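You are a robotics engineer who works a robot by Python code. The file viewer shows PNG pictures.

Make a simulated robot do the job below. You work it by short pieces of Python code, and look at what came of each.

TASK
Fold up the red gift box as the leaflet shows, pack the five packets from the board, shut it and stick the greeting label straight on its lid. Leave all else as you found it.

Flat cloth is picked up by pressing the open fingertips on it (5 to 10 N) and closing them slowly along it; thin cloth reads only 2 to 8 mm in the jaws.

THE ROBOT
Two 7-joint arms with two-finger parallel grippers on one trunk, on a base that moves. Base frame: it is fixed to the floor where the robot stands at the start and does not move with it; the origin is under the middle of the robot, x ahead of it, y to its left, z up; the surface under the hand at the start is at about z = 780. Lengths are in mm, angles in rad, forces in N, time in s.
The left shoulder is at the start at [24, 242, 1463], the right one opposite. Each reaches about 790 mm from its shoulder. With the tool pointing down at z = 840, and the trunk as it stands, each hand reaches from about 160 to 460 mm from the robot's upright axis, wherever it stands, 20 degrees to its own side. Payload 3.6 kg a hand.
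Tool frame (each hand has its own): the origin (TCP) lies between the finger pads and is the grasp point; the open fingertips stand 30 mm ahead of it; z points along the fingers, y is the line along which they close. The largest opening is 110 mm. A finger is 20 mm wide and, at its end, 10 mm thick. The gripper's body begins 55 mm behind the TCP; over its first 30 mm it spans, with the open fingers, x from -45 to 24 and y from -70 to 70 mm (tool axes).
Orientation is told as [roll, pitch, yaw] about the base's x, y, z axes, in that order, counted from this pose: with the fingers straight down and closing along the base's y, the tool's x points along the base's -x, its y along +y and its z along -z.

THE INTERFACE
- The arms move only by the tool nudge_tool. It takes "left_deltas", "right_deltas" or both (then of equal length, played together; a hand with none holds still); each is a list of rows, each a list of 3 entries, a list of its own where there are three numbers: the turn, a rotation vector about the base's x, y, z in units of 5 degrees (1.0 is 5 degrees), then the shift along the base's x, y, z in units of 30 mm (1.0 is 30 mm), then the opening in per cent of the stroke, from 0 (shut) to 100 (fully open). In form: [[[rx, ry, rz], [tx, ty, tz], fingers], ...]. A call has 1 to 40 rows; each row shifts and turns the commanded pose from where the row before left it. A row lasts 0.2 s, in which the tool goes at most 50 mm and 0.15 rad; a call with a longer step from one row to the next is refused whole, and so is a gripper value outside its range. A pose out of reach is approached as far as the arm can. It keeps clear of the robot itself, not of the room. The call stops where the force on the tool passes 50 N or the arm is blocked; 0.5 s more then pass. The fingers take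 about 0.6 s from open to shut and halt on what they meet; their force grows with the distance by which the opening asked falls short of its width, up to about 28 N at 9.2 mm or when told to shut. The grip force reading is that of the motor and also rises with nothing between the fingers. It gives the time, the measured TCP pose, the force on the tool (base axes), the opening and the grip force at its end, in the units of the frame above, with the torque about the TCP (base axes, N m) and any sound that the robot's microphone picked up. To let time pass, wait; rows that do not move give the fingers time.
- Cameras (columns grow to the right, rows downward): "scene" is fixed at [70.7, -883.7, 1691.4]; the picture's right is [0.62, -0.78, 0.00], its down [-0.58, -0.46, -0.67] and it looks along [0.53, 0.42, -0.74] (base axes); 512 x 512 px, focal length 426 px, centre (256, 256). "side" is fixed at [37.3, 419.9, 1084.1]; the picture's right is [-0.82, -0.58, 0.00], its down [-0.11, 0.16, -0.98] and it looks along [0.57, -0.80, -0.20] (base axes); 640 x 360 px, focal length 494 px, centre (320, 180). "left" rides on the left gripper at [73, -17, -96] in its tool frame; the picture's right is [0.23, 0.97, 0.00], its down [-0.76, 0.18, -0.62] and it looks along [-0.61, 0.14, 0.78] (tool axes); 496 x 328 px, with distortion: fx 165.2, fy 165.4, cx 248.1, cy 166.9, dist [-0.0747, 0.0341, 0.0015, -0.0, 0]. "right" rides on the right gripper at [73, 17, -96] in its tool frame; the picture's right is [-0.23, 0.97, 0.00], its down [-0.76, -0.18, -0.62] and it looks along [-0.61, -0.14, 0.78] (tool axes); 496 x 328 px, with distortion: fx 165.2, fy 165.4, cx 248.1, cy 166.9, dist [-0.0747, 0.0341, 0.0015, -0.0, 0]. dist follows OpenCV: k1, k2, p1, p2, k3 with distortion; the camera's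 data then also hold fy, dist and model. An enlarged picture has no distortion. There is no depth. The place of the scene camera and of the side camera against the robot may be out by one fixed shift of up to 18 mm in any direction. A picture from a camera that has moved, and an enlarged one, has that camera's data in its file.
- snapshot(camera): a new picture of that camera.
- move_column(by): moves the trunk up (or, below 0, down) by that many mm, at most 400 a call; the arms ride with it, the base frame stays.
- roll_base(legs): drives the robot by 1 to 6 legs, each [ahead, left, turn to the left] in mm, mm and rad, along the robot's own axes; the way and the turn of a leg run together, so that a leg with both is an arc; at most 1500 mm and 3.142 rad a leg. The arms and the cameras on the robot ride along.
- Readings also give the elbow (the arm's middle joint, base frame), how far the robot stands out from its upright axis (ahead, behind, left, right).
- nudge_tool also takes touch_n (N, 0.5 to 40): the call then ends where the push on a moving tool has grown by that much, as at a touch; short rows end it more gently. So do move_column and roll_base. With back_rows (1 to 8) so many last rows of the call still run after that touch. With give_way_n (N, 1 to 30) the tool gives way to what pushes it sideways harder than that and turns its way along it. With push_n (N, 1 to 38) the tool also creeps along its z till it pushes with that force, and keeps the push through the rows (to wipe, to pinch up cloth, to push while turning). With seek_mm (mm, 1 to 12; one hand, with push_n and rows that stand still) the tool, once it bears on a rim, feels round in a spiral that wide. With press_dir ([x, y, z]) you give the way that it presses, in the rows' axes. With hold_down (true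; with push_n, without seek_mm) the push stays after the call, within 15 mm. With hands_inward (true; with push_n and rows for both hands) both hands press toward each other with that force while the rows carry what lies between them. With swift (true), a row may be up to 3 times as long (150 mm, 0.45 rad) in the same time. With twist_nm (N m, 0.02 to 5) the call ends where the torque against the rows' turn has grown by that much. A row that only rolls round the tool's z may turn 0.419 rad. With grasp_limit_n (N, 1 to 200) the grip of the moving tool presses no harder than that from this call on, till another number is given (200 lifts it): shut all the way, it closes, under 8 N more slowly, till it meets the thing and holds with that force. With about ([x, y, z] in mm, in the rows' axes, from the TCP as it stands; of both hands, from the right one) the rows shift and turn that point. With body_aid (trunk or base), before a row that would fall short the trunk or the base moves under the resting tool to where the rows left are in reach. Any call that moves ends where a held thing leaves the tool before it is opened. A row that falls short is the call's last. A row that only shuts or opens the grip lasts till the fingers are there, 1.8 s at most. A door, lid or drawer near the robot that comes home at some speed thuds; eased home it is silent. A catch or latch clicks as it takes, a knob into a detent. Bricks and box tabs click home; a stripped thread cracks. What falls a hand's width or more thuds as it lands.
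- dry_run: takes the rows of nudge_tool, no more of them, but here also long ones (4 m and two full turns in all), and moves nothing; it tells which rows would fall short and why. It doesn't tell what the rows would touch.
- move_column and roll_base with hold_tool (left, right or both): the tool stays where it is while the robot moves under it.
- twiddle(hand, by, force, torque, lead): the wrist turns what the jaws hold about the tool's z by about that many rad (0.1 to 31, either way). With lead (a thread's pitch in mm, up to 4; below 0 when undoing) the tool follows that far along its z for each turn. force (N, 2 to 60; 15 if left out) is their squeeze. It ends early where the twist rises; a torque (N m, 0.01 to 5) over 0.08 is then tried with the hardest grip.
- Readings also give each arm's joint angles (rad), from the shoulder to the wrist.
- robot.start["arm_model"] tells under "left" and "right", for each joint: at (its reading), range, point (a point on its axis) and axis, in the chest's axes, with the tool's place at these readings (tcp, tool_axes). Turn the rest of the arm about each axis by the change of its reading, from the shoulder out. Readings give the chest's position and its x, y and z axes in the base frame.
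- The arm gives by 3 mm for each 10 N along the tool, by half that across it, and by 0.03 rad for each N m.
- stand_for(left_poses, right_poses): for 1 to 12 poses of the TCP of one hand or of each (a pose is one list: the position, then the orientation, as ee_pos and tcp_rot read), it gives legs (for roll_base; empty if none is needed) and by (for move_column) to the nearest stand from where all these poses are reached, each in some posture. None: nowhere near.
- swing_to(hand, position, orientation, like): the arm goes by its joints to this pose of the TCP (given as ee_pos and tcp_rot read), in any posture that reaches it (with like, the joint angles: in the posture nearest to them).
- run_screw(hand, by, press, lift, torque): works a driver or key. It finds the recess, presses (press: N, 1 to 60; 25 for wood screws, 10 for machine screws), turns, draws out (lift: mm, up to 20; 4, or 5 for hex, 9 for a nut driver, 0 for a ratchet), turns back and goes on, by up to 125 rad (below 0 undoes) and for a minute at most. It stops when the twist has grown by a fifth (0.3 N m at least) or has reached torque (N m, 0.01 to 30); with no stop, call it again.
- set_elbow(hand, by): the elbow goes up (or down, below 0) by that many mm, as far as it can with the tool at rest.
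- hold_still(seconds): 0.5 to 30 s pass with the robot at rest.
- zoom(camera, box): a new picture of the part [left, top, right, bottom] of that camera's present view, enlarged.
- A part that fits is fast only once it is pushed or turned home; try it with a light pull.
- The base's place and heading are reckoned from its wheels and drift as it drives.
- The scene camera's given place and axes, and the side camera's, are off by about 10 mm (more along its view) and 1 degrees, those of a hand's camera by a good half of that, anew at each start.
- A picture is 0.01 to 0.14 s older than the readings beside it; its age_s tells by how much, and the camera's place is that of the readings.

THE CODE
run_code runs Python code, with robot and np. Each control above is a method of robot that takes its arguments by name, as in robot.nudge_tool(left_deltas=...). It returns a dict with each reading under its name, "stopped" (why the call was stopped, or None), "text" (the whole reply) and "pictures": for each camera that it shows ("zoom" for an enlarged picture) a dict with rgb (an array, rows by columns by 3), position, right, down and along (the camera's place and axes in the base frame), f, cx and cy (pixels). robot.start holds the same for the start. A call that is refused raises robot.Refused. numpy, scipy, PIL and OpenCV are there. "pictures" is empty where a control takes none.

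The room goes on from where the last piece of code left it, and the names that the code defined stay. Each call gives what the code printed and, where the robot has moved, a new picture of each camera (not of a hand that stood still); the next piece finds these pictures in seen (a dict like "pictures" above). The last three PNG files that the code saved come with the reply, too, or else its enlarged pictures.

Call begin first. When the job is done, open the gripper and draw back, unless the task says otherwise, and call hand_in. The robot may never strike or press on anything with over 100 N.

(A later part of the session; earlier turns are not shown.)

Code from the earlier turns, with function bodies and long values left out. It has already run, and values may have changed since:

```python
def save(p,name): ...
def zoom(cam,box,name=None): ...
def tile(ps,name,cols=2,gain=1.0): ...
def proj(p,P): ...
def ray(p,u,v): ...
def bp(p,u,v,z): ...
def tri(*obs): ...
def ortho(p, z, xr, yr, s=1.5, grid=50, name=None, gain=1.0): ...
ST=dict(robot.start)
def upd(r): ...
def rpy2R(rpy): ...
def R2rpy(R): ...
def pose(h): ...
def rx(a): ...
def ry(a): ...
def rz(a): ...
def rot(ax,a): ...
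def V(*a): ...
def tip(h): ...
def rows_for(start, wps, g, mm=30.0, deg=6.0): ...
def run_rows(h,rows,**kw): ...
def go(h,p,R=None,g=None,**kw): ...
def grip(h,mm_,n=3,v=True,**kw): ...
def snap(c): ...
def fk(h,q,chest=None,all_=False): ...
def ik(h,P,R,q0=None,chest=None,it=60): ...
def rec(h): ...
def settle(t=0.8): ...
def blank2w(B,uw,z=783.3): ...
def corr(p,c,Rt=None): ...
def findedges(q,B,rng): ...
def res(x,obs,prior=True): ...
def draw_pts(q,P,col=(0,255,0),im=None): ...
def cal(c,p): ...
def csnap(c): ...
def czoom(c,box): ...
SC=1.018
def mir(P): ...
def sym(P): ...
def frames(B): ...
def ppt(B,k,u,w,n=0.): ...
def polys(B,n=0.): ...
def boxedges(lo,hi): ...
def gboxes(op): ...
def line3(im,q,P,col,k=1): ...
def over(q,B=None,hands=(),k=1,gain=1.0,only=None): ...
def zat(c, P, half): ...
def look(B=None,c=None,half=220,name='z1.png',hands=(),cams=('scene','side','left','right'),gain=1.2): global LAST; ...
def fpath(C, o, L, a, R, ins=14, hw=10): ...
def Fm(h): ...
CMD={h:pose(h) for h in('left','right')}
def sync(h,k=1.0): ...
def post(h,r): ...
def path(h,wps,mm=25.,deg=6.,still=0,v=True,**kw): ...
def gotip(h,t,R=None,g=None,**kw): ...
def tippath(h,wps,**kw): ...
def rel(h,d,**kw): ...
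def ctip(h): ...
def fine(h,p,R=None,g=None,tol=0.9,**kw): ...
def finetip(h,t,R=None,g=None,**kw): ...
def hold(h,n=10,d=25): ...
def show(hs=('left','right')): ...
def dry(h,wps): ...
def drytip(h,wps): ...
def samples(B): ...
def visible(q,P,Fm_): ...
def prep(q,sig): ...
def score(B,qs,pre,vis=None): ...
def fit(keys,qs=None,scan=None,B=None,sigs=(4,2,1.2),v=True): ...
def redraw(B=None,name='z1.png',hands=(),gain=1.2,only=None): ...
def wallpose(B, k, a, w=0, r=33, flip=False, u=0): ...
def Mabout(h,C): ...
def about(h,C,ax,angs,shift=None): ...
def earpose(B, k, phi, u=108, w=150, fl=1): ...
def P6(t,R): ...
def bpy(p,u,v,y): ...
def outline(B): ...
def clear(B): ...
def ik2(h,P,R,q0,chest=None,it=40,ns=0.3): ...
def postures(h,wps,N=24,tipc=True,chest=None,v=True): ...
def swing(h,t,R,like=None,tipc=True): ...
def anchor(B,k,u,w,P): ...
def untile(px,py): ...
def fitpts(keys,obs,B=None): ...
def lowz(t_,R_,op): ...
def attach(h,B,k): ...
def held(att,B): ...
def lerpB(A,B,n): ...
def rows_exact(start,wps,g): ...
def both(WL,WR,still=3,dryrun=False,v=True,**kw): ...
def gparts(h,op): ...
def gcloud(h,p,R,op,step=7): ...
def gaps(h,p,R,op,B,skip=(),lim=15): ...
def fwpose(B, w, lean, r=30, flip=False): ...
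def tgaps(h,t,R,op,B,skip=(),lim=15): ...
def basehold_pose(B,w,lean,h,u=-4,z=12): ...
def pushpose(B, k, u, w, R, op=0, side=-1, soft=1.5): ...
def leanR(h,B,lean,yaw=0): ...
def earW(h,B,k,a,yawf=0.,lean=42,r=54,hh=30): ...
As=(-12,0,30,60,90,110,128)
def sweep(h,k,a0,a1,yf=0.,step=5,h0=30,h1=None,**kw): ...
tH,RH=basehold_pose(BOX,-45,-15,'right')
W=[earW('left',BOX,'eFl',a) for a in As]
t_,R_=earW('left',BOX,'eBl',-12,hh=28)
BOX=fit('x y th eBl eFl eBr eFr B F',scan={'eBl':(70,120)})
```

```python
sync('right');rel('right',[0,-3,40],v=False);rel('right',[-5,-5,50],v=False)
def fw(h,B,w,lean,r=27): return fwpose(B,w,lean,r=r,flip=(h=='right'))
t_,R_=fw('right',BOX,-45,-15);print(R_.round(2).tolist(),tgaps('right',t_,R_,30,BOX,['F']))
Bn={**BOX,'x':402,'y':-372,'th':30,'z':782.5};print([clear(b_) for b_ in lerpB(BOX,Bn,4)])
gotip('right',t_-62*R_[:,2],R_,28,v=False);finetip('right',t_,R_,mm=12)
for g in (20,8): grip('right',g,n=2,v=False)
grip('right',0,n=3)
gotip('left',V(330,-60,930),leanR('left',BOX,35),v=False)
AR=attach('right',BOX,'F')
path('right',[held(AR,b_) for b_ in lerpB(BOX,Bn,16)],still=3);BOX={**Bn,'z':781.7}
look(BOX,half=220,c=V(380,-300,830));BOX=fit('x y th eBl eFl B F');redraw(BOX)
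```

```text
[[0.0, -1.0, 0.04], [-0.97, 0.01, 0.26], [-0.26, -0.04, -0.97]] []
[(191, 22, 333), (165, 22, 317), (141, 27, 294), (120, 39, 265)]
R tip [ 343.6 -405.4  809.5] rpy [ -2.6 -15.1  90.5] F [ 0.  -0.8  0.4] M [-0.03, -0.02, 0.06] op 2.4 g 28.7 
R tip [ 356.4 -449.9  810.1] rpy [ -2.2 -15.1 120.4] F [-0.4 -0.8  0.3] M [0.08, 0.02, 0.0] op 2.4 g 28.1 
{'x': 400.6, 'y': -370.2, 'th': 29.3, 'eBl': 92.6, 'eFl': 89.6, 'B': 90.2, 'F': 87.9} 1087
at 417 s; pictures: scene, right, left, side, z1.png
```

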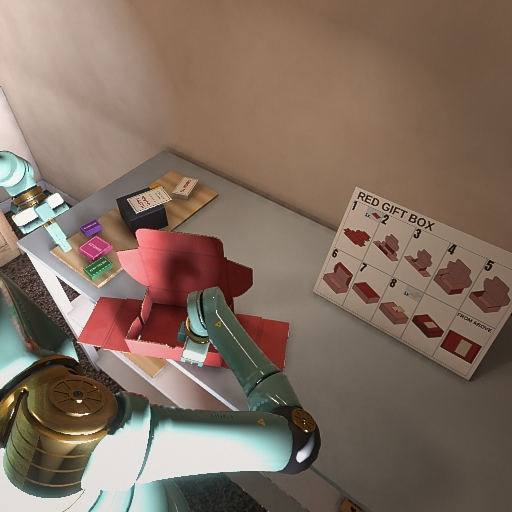

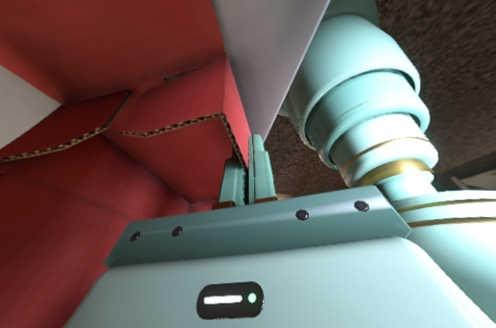

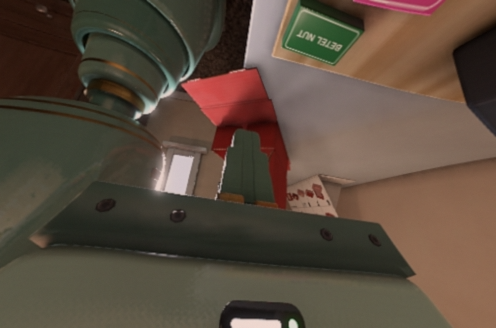

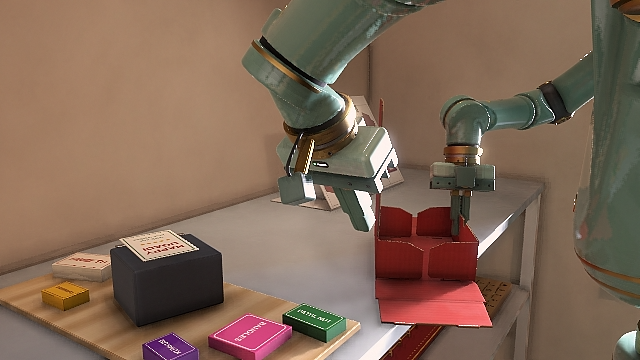

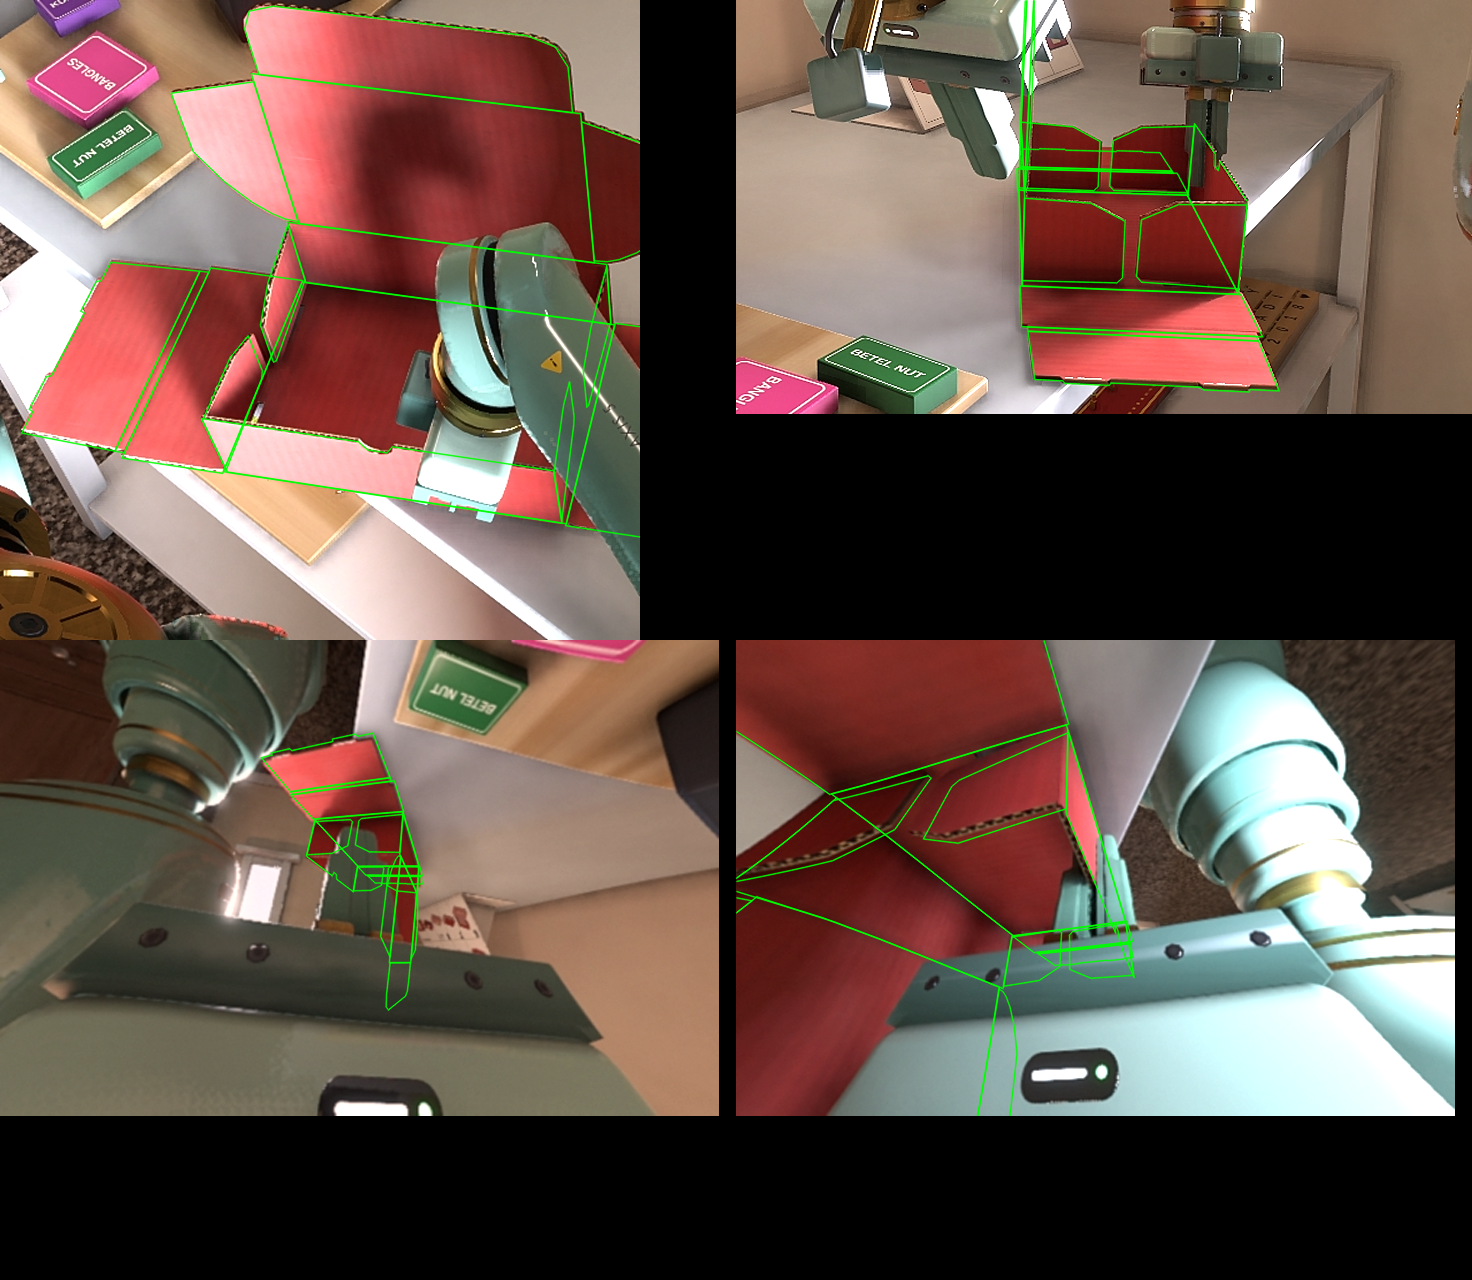

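```python
def st(B,s_,S,b): return {**B,'S'+s_:S,'m'+s_:b/2,'I'+s_:b/2}
def sidepose(B,s_,u=-8,r=30):
    sg=1 if s_=='l' else -1;R,t=frames(B)['I'+s_];z=R@V(0,-sg,0);xx=R@V(-1,0,0)
    return R@V(u,sg*(186.5*SC+r),0)+t,np.stack([xx,np.cross(z,xx),z],1)
SK=[(0,20),(8,60),(12,95),(50,55),(88,17)]
W=[sidepose(st(BOX,'l',*k),'l') for k in SK]
for k,w in zip(SK,W): print(k,w[0],tgaps('left',*w,3,st(BOX,'l',*k),['Il']))
pre=(W[0][0]-65*W[0][1][:,2],W[0][1]);print(pre[0],tgaps('left',*pre,60,BOX),tgaps('left',*W[0],60,BOX))
print(drytip('left',[(pre[0]+[0,0,70],pre[1]),pre]+W))
```

```text
(0, 20) [ 287.1 -184.   793.1] []
(8, 60) [ 296.4 -200.5  823.2] []
(12, 95) [ 307.5 -220.3  830.5] []
(50, 55) [ 319.3 -241.3  870.2] []
(88, 17) [ 340.9 -280.   886.4] []
[ 257.3 -130.7  815.3] [] [(3, 'f1', 'Il'), (3, 'g1', 'Il')]
left hand would fall short: row 1, 2, 3, 4, 5, 6, 7 (row 1: joint 3, 5 at its end (1 is at the shoulder); short by 33.0 mm and 0.541 rad; another posture of the arm reaches the last pose; with body_aid the robot looks for a place from which the rows are in reach)
at 417 s; pictures: scene, side
```

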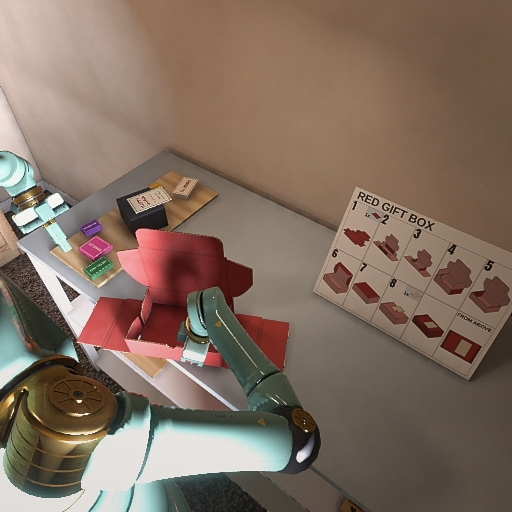

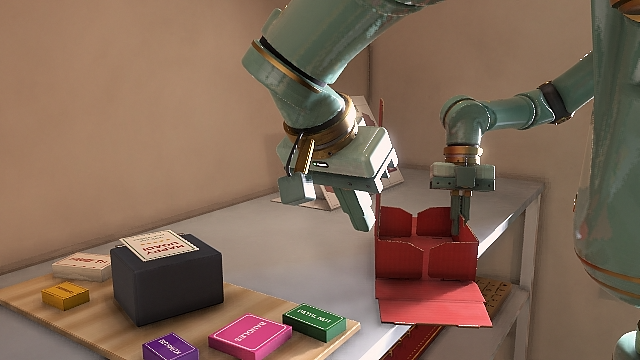

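```python
def vpinch(B,s_,hA=25,L=44,u=0,e=None,op=None):
    # tip-centre, R, opening for fingertips on outer faces of S (height hA) and I (L from its hinge)
    sg=1 if s_=='l' else -1;Fm_=frames(B)
    RS,tS=Fm_['S'+s_];RI,tI=Fm_['I'+s_]
    A=RS@V(u,sg*(112*SC+hA),-1.6)+tS;Bp=RI@V(u,sg*(186.5*SC+L),-1.6)+tI
    xx=RS@V(-1,0,0);d=Bp-A;o=np.linalg.norm(d);d/=o;y=-sg*d*1.0
    z=np.cross(xx,y)
    inward=frames(B)['base'][0]@V(0,-sg,0)
    if z@(inward+V(0,0,-1))<0: y=-y;z=-z
    return (A+Bp)/2,np.stack([xx,y,z],1),o
VK=[(88,30),(90,60),(90,100),(90,140),(90,180)]
for k in VK:
    t_,R_,o_=vpinch(st(BOX,'l',*k),'l');print(k,t_,R_[:,2].round(2).tolist(),round(o_,1),tgaps('left',t_,R_,o_,st(BOX,'l',*k),['Il','Sl']))
WV=[vpinch(st(BOX,'l',*k),'l')[:2] for k in VK]
print(ST['left_joint angles'])
print('now');s1=postures('left',[pre]+W+WV,N=30)
print('+110');s2=postures('left',[pre]+W+WV,N=30,chest=(V(22,-360,1319),ry(3.4)))
```

```text
(88, 30) [ 348.8 -277.6  851.8] [0.48, -0.85, -0.22] 92.7 [(3, 'f1', 'eFl'), (7, 'f1', 'eBl'), (14, 'f1', 'base')]
(90, 60) [ 354.4 -287.8  843.4] [0.42, -0.76, -0.5] 84.6 [(2, 'f1', 'eFl'), (6, 'f1', 'eBl')]
(90, 100) [ 356.4 -291.3  827.9] [0.32, -0.56, -0.76] 65.8 [(2, 'f1', 'eFl'), (6, 'f1', 'eBl')]
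(90, 140) [ 353.2 -285.6  813.6] [0.17, -0.3, -0.94] 39.8 [(2, 'f1', 'eFl'), (6, 'f1', 'eBl'), (15, 'g1', 'eFl'), (15, 'g2', 'ml')]
(90, 180) [ 346.5 -273.6  806.8] [0.01, -0.02, -1.0] 9.8 [(0, 'f2', 'eBl'), (0, 'g2', 'ml'), (2, 'f1', 'eFl'), (2, 'g1', 'ml'), (4, 'f2', 'eFl'), (5, 'g1', 'eFl')]
[1.494, 1.602, -1.709, 2.162, 2.306, -1.182, -0.929]
now
0.06 [-0.49, 1.33, -0.56, 2.03, 0.14, 0.57, 1.62] -> [1.01, 0.53, -1.44, 2.05, 1.57, -1.96, 2.61] err 0.0 elbow [  37.3  181.5 1119.2] 1004
0.06 [0.22, 1.43, -1.37, 2.03, 0.47, 0.66, 1.29] -> [1.0, 0.53, -1.44, 2.05, 1.57, -1.96, 2.61] err 0.001 elbow [  81.1  186.7 1134.2] 1000
0.06 [-0.62, 0.29, 0.38, 2.03, 2.15, -1.44, 0.33] -> [1.0, 0.53, -1.44, 2.05, 1.57, -1.96, 2.61] err 0.001 elbow [-113.5  -18.2  971. ] 931
-0.0 [0.5, 1.43, -1.68, 2.03, -2.25, -0.69, -1.56] -> [1.43, 0.49, -1.91, 2.05, -2.46, 1.5, -1.4] err 0.001 elbow [  92.   186.8 1137.3] 972
+110
0.41 [-0.19, 0.99, -0.81, 1.53, -0.28, 0.75, 1.84] -> [0.65, 0.42, -1.29, 1.67, 1.22, -1.75, 2.21] err 0.0 elbow [  13.8  130.4 1129.4] 1076
0.38 [0.24, 1.09, -1.46, 1.53, 0.28, 0.81, 1.41] -> [0.63, 0.42, -1.27, 1.67, 1.22, -1.76, 2.2] err 0.002 elbow [  75.2  145.3 1151.9] 1074
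0.01 [0.49, 1.08, -1.81, 1.53, -2.18, -0.89, -1.44] -> [1.15, 0.4, -1.95, 1.67, -2.5, 1.27, -1.48] err 0.001 elbow [ 106.6  144.2 1159.7] 1062
-1.3 [-0.43, 0.22, 0.3, 1.53, 2.12, -1.51, 0.07] -> [0.24, 0.16, -0.69, 1.67, 0.95, -2.08, 1.92] err 0.13 elbow [ -75.9  -40.8 1038.1] 1008
at 417 s; pictures: none, as the robot has not moved
```

```python
for g in(8,20,32): grip('right',g,n=2,v=False)
rel('right',-55*CMD['right'][1][:,2],v=False)
r=upd(robot.move_column(by=110));settle(1);sync('left');sync('right');show();print(ST['chest position'])
swing('left',pre[0]+[0,20,170],pre[1],s2[1][1])
tH,RH=basehold_pose(BOX,-50,-18,'right');print(tgaps('right',tH-[0,0,12],RH,80,BOX,lim=20))
gotip('right',tH+[-3,-10,100],RH,72,v=False);finetip('right',tH,RH)
hold('right',14)
print(drytip('left',[pre]+W+WV))
gotip('left',pre[0],pre[1],58,still=2)
look(BOX,half=220,c=V(350,-260,830));BOX=fit('x y th eBl eFl B F');redraw(BOX,hands=['left'])
```

```text
L tip [ 329.7  -59.4 1039.6] rpy [ -0.1 -35.  -90.6] F [-0.1  0.2 -0.1] M [-0.02, -0.02, -0.01] op 0.0 g 19.6 
R tip [ 361.5 -463.6  973.5] rpy [ -2.8 -14.9 120.5] F [ 0.4  0.3 -0.1] M [0.01, 0.01, 0.01] op 32.3 g 0.0 
[22.6, -359.4, 1316.7]
L tip [ 256.8 -110.6  984.2] rpy [-70.1  -0.1  29.2] F [ 0.5 -0.1 -0.7] M [-0.01, -0.03, 0.01] op 0.0 g 19.2 
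[0.295, 1.606, -1.393, 2.155, 0.419, 0.639, 1.485] [53.1, 193.3, 1301.6]
[(0, 'f1', 'base'), (0, 'f2', 'base'), (3, 'f1', 'table'), (3, 'f2', 'table'), (13, 'body', 'eFr'), (15, 'body', 'F')]
R tip [ 421.2 -415.3  785.7] rpy [  0.  -18.2 119.1] F [-3.3 -1.1 14.5] M [0.02, 0.1, -0.02] op 79.2 g 0.0 
every row is in reach
L tip [ 256.4 -130.2  816.7] rpy [-70.   -0.2  29.1] F [0.4 0.3 0.4] M [0.0, -0.04, 0.03] op 64.1 g 0.0 
{'x': 401.1, 'y': -369.9, 'th': 29.2, 'eBl': 92.6, 'eFl': 90.0, 'B': 90.9, 'F': 89.1} 1019
at 438 s; pictures: scene, right, left, side, z1.png
```

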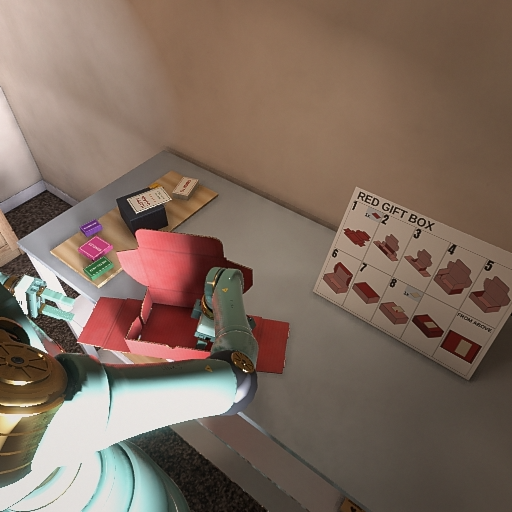

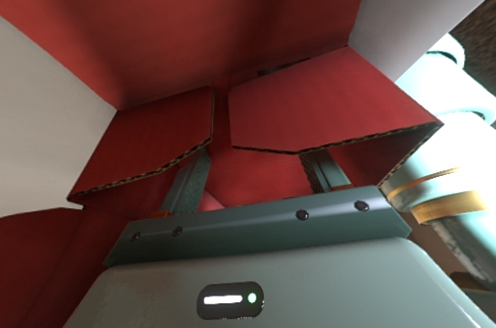

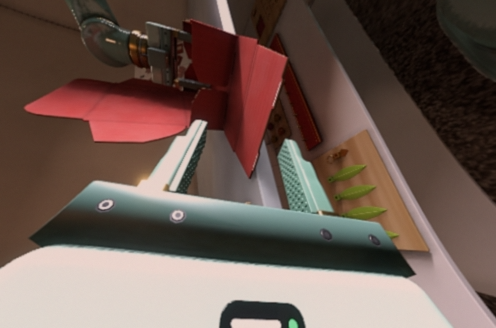

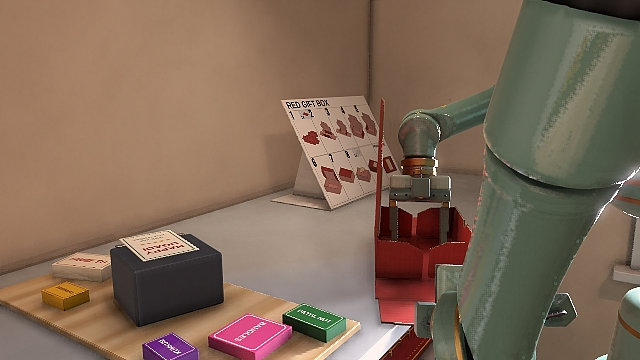

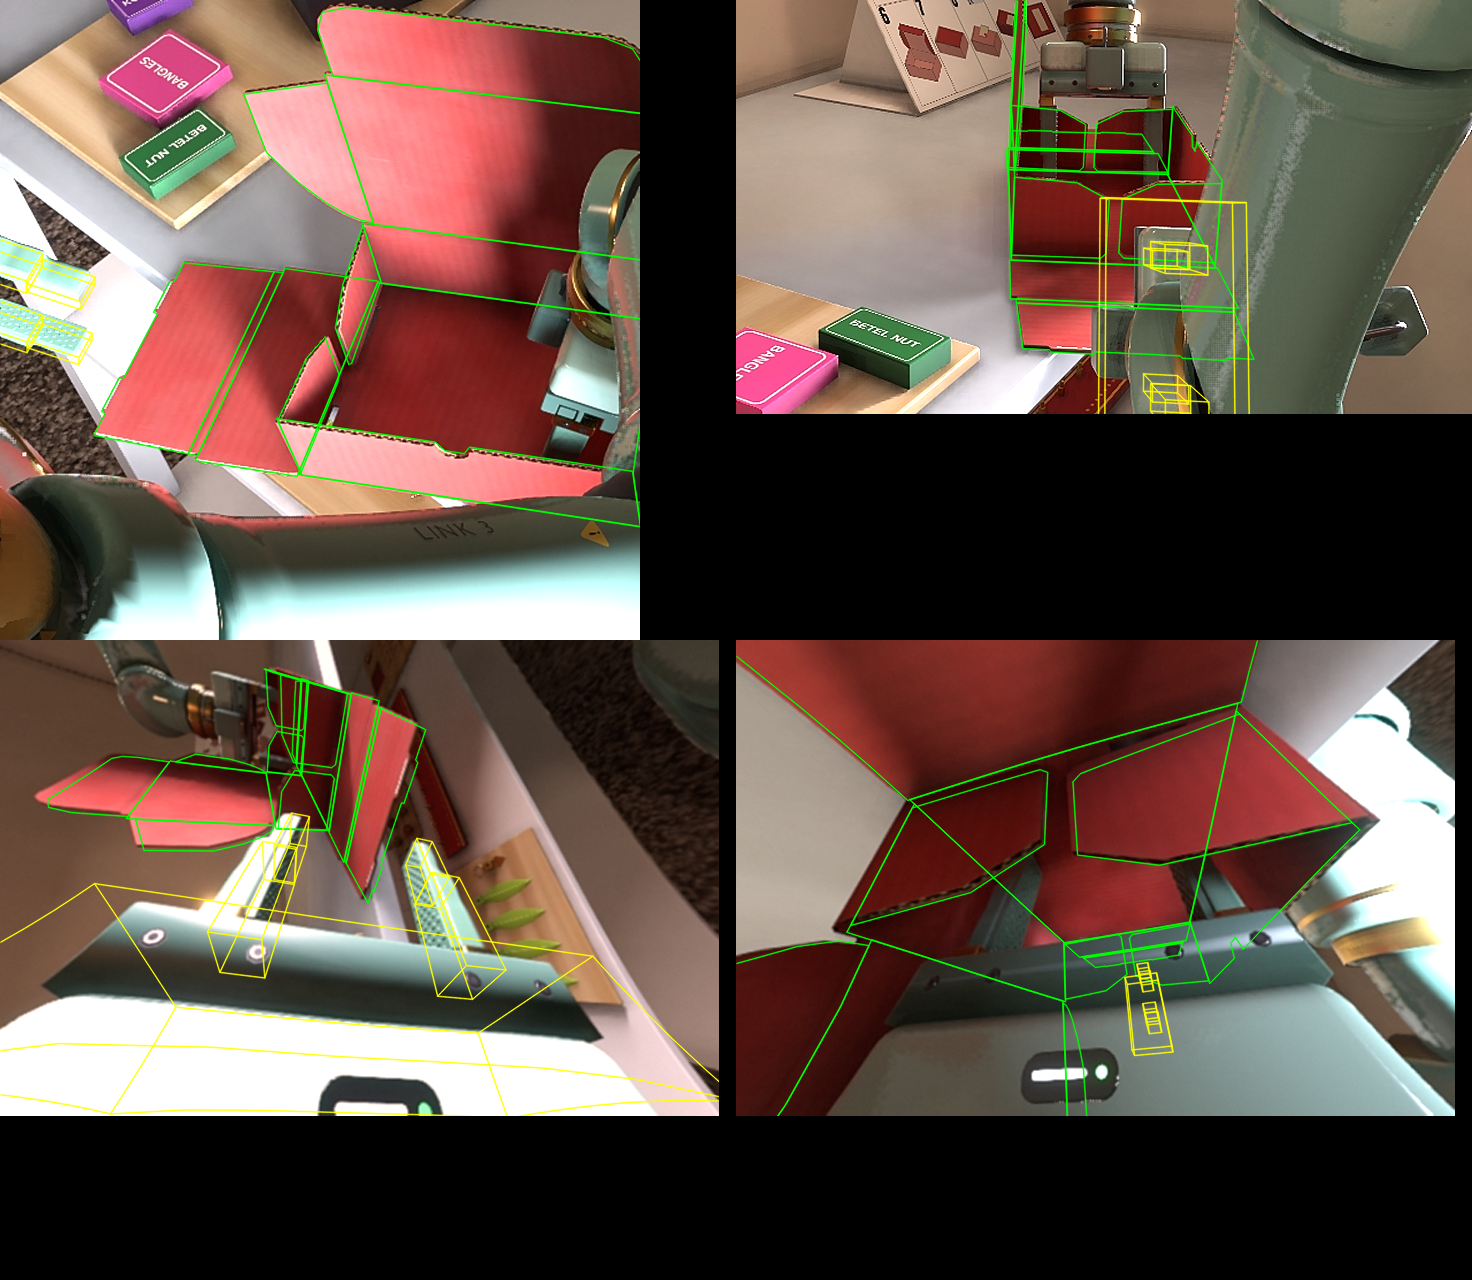

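```python
def sidegrab(h,s_):
    t_,R_=sidepose(st(BOX,s_,0,20),s_);dn=-4*R_[:,1]*np.sign(R_[2,1])
    gotip(h,t_-60*R_[:,2]+dn,R_,v=False);gotip(h,t_+dn,R_,mm=10,v=False);gotip(h,t_,R_,50,still=2,v=False)
    for g in (35,22,12,5): grip(h,g,n=2,v=False)
    grip(h,0,n=3)
def sidemove(h,s_,k0,k1,n=8):
    W=[sidepose(st(BOX,s_,*(np.array(k0)+(np.array(k1)-k0)*(i+1)/n)),s_) for i in range(n)]
    tippath(h,W,still=4,v=False);BOX.update(st(BOX,s_,*k1));print(k1,Fm(h),ST[h+'_moment'],'other',Fm('left' if h=='right' else 'right'),ST['stopped']);return np.linalg.norm(Fm(h))
sidegrab('left','l')
for k0,k1 in zip(SK[:2],SK[1:3]):
    if sidemove('left','l',k0,k1,10)>12: break
look(BOX,half=130,c=V(320,-220,820),hands=['left'])
```

```text
L tip [ 289.  -183.5  793.8] rpy [-70.4   0.1  29.6] F [ 2.2 -0.8  0.5] M [-0.15, -0.06, 0.02] op 2.0 g 27.8 
(8, 60) [ 2.6 -0.5  0.6] [-0.14, -0.18, 0.22] other [-3.1  1.3 12.9] None
(12, 95) [ 0.8 -0.2 -0.2] [-0.14, 0.04, 0.25] other [-2.9  2.  12.1] None
at 450 s; pictures: scene, left, side, z1.png
```

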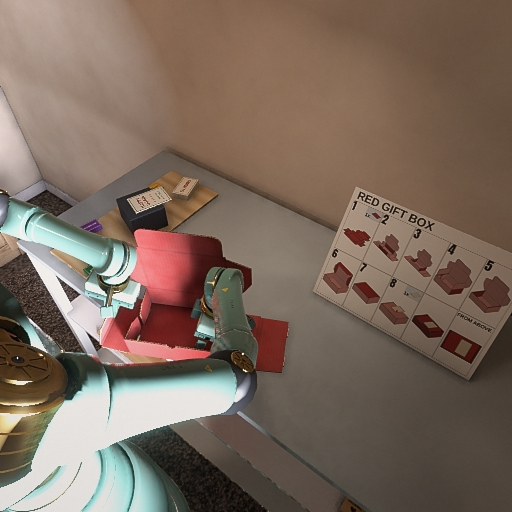

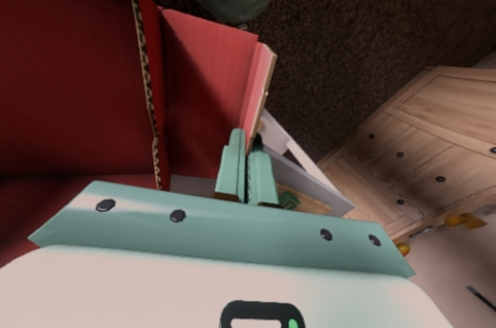

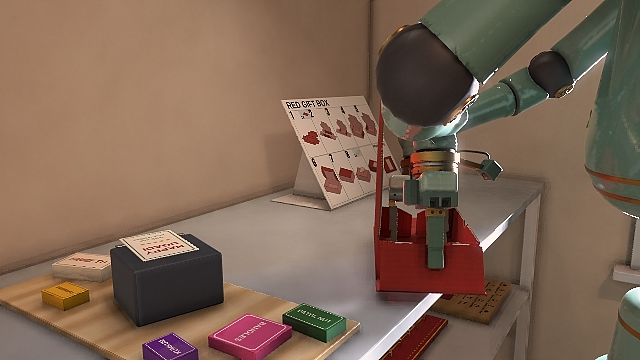

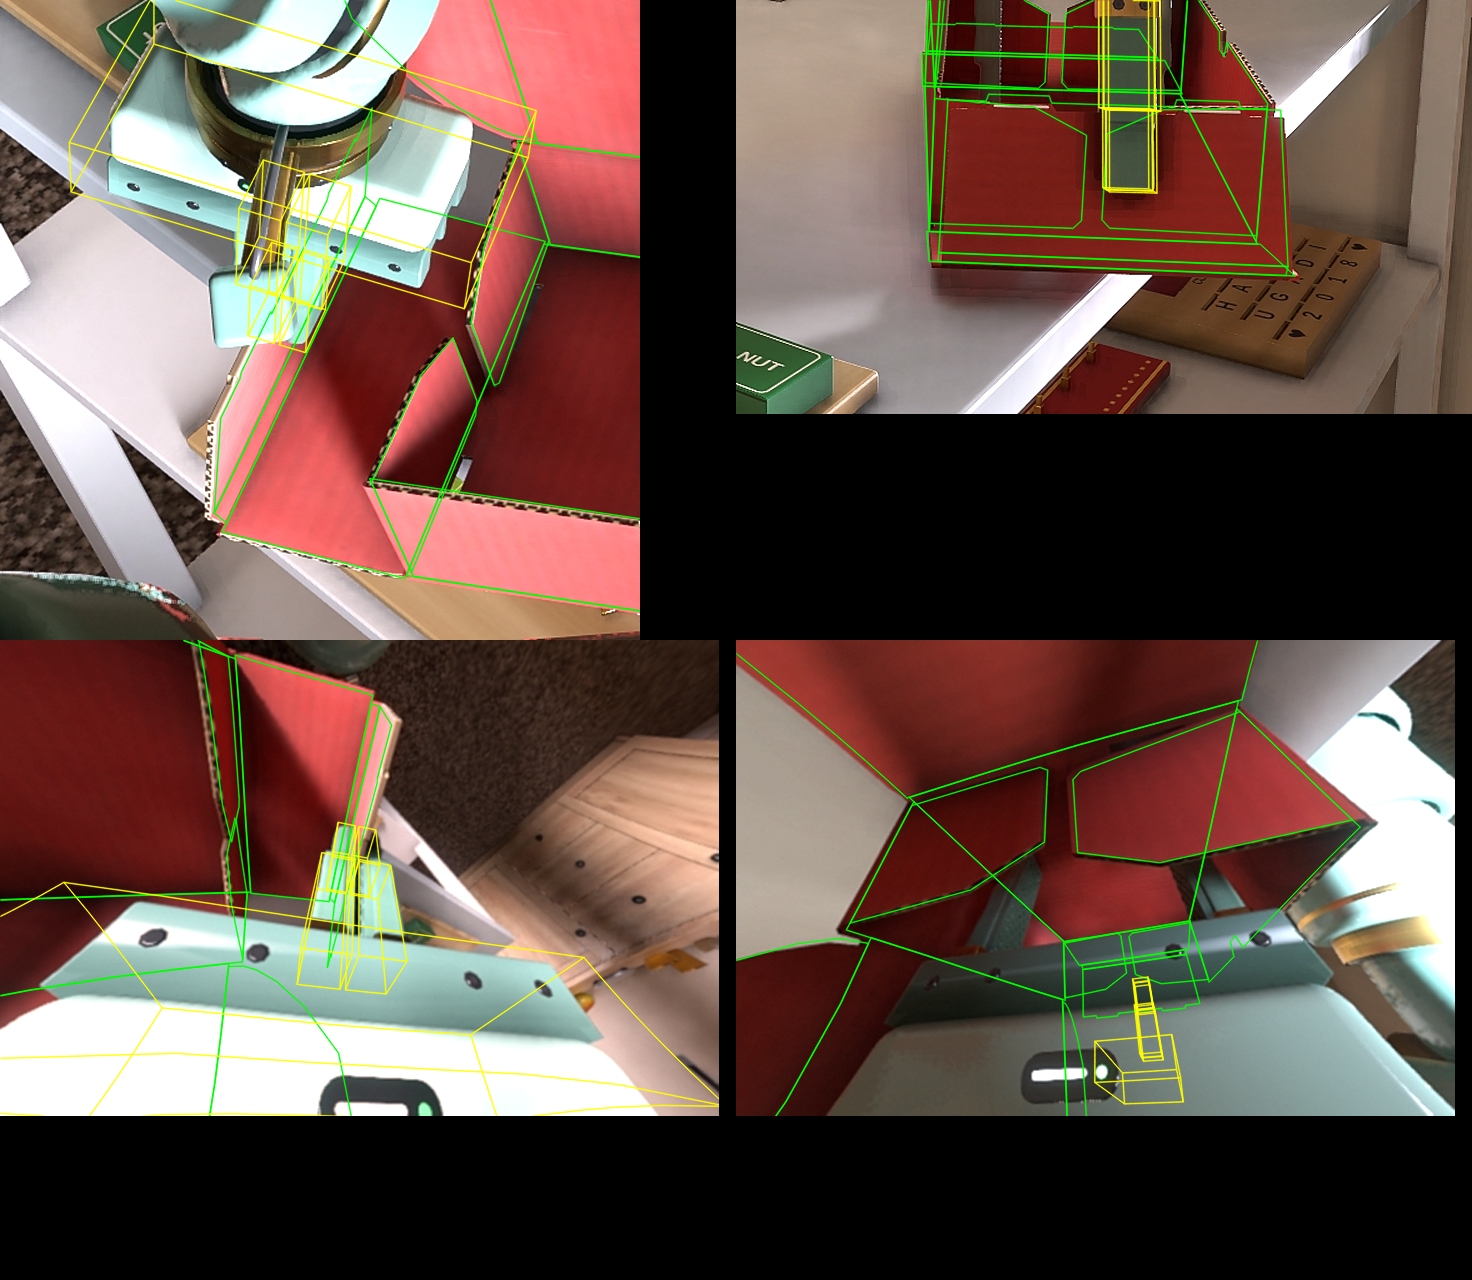

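```python
for k0,k1 in [((12,95),(50,58)),((50,58),(75,36)),((75,36),(87,26))]:
    if sidemove('left','l',k0,k1,10)>10: break
look(BOX,half=150,c=V(340,-270,850),hands=['left'])
```

```text
(50, 58) [0.9 4.3 1.1] [0.06, 0.35, 0.29] other [-3.   1.6 13.2] None
(75, 36) [0.6 4.7 3.4] [0.25, 0.21, 0.26] other [-1.5  1.1 12.6] None
(87, 26) [1.6 5.1 6.4] [0.26, 0.32, 0.3] other [-1.6  0.2 12.4] None
at 459 s; pictures: scene, left, side, z1.png
```

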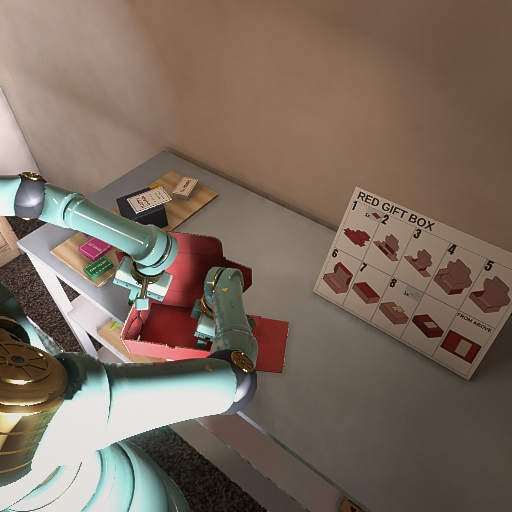

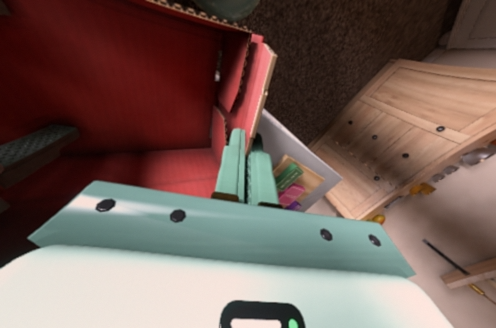

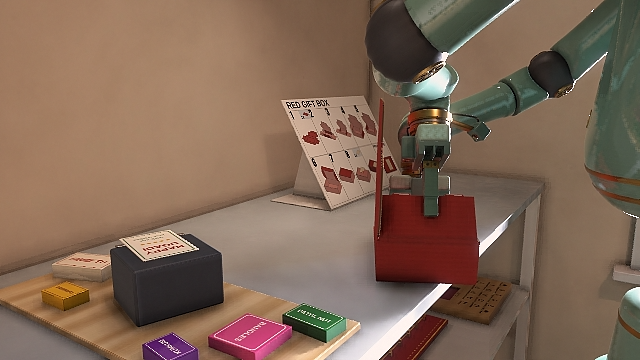

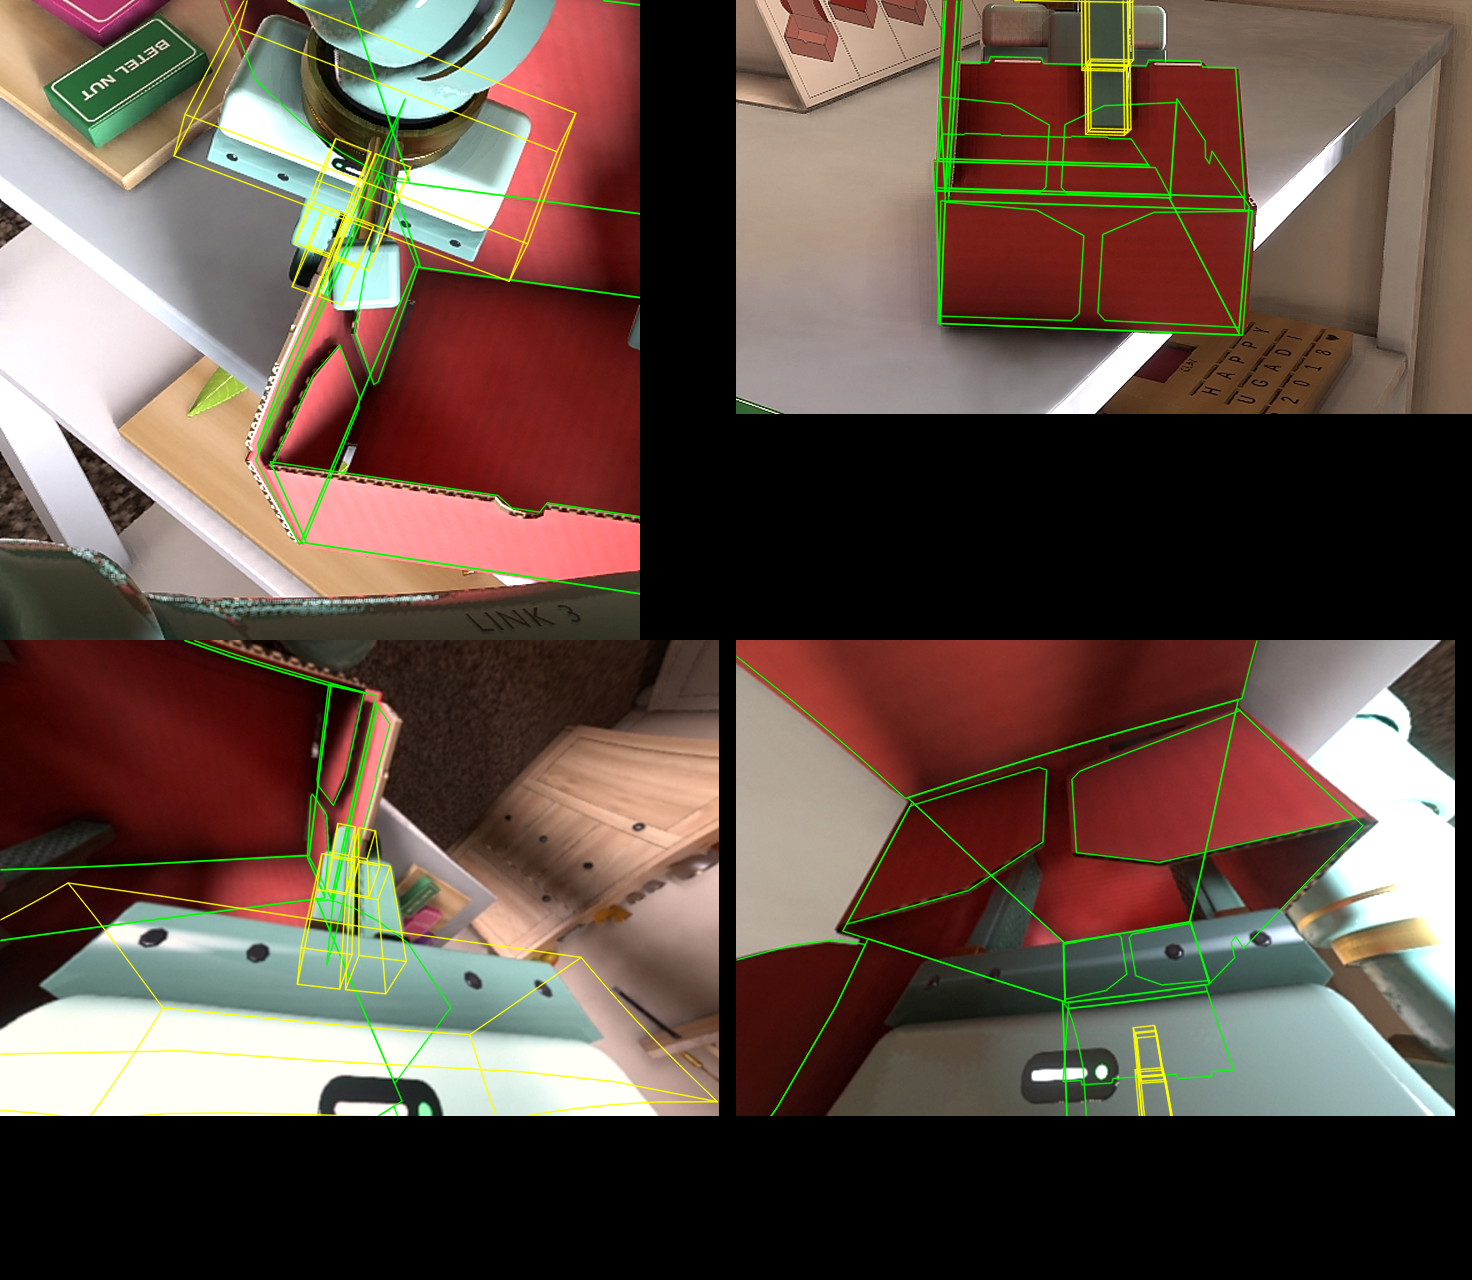

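```python
sidemove('left','l',(87,26),(58,36),10)
for g in(8,20,40): grip('left',g,n=2,v=False)
rel('left',-55*CMD['left'][1][:,2],still=2,v=False)
rel('left',[-40,70,0],still=2,v=False)
look(BOX,half=170,c=V(340,-270,850));BOX=fit('Sl ml Il',scan={'Sl':(40,80),'Il':(-10,60)});BOX=fit('x y th F B Sl ml Il',sigs=(2,1.2));redraw(BOX)
```

```text
(58, 36) [1.9 3.5 3.3] [0.15, 0.09, 0.26] other [-1.6  0.4 15.6] None
{'Sl': 53.1, 'ml': 18.3, 'Il': 6.4} 690
{'x': 401.5, 'y': -371.4, 'th': 29.6, 'F': 89.0, 'B': 90.5, 'Sl': 52.4, 'ml': 18.3, 'Il': 6.3} 735
at 467 s; pictures: scene, left, side, z1.png
```

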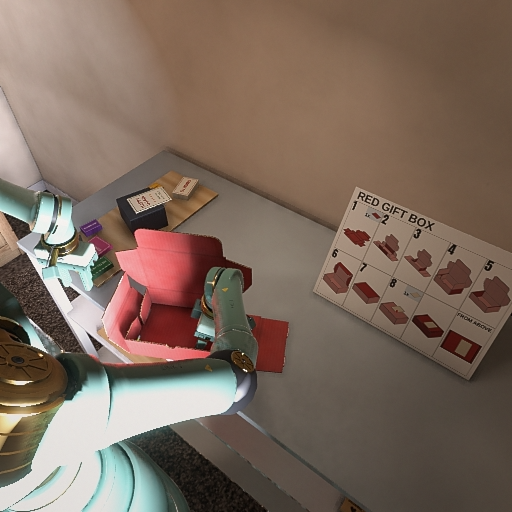

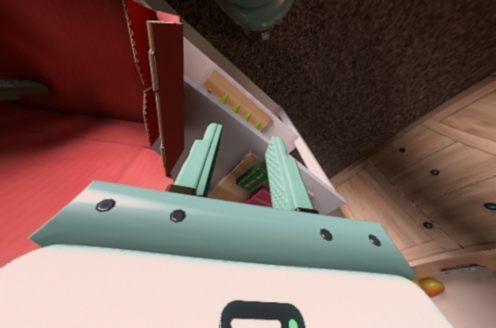

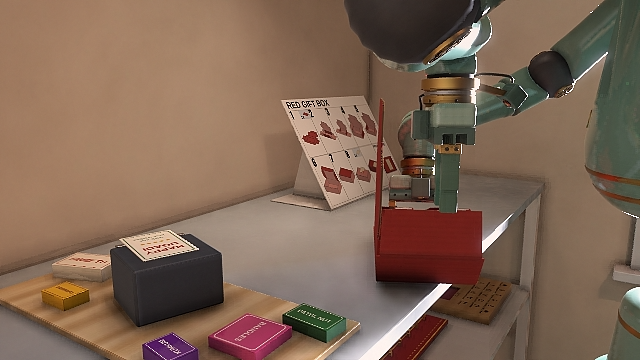

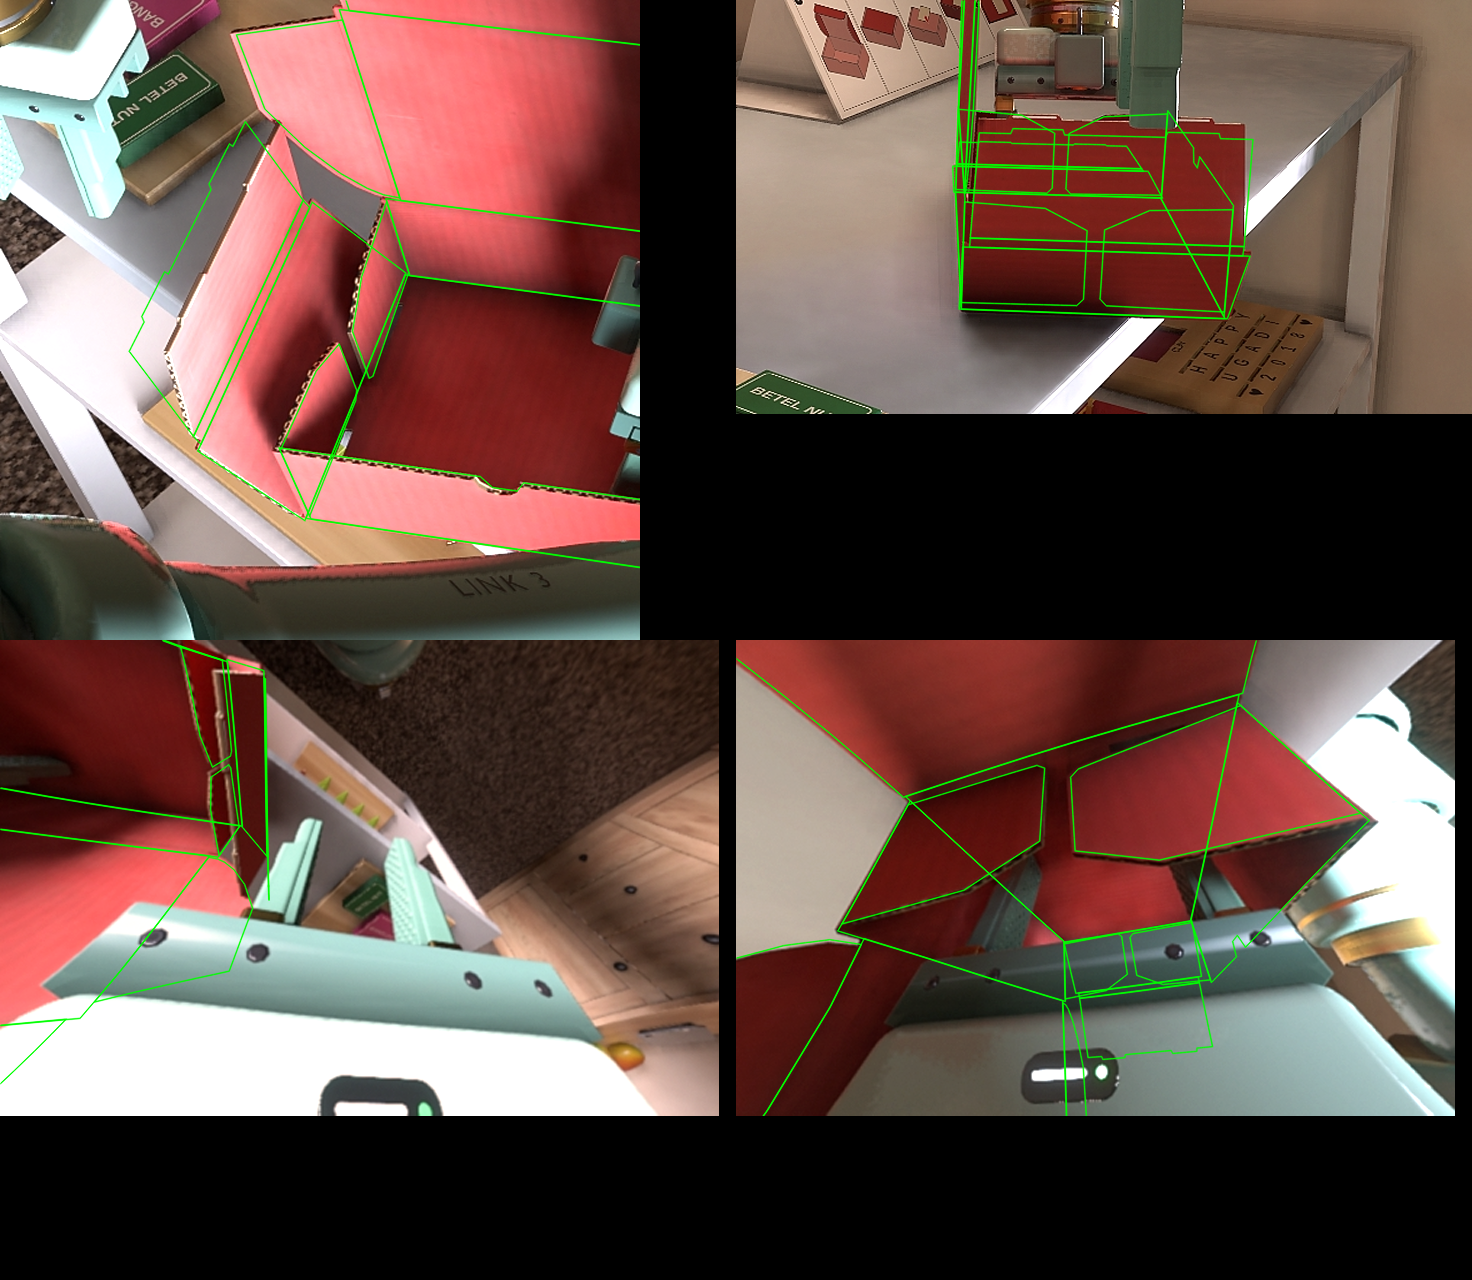

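```python
BOX.update(ml=21,Il=21);BOX=fit('Sl ml Il',sigs=(2,1.2))
sync('right');rel('right',[0,-3,40],v=False);rel('right',[0,-10,65],v=False);rel('right',[-30,-120,30],v=False)
t_,R_=fw('left',BOX,30,8);Bn={**BOX,'x':404,'y':-362,'th':-30,'z':782.5}
print(tgaps('left',t_,R_,30,BOX,['F'],25),tgaps('left',t_-62*R_[:,2],R_,30,BOX,['F'],25))
Wl=[(t_-140*R_[:,2],R_),(t_,R_),fw('left',Bn,30,8),basehold_pose(Bn,30,10,'left')]
print(drytip('left',Wl));print(tgaps('left',*basehold_pose(Bn,30,10,'left',z=0),80,Bn,lim=25))
print([clear(b_) for b_ in lerpB(BOX,Bn,4)])
Wr=[sidepose(st(Bn,'r',*k),'r') for k in SK];prer=(Wr[0][0]-65*Wr[0][1][:,2],Wr[0][1]);WVr=[vpinch(st(Bn,'r',*k),'r')[:2] for k in VK]
print(drytip('right',[(prer[0]+[0,-20,150],prer[1]),prer]+Wr+WVr)[:300]);print(ST['right_joint angles'])
```

```text
{'Sl': 51.8, 'ml': 21.3, 'Il': 21.2} 704
[(6, 'cam', 'Il'), (24, 'f1', 'base')] []
every row is in reach
[(-1, 'cam', 'Il'), (-1, 'f1', 'base'), (-1, 'f2', 'base'), (3, 'f1', 'table'), (3, 'f2', 'table'), (15, 'body', 'lid')]
[(175, 115, 308), (231, 127, 324), (268, 114, 312), (282, 109, 273)]
every row is in reach
[0.946, 0.831, -1.276, 1.765, -2.217, 1.574, 1.433]
at 471 s; pictures: scene, right, side
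```

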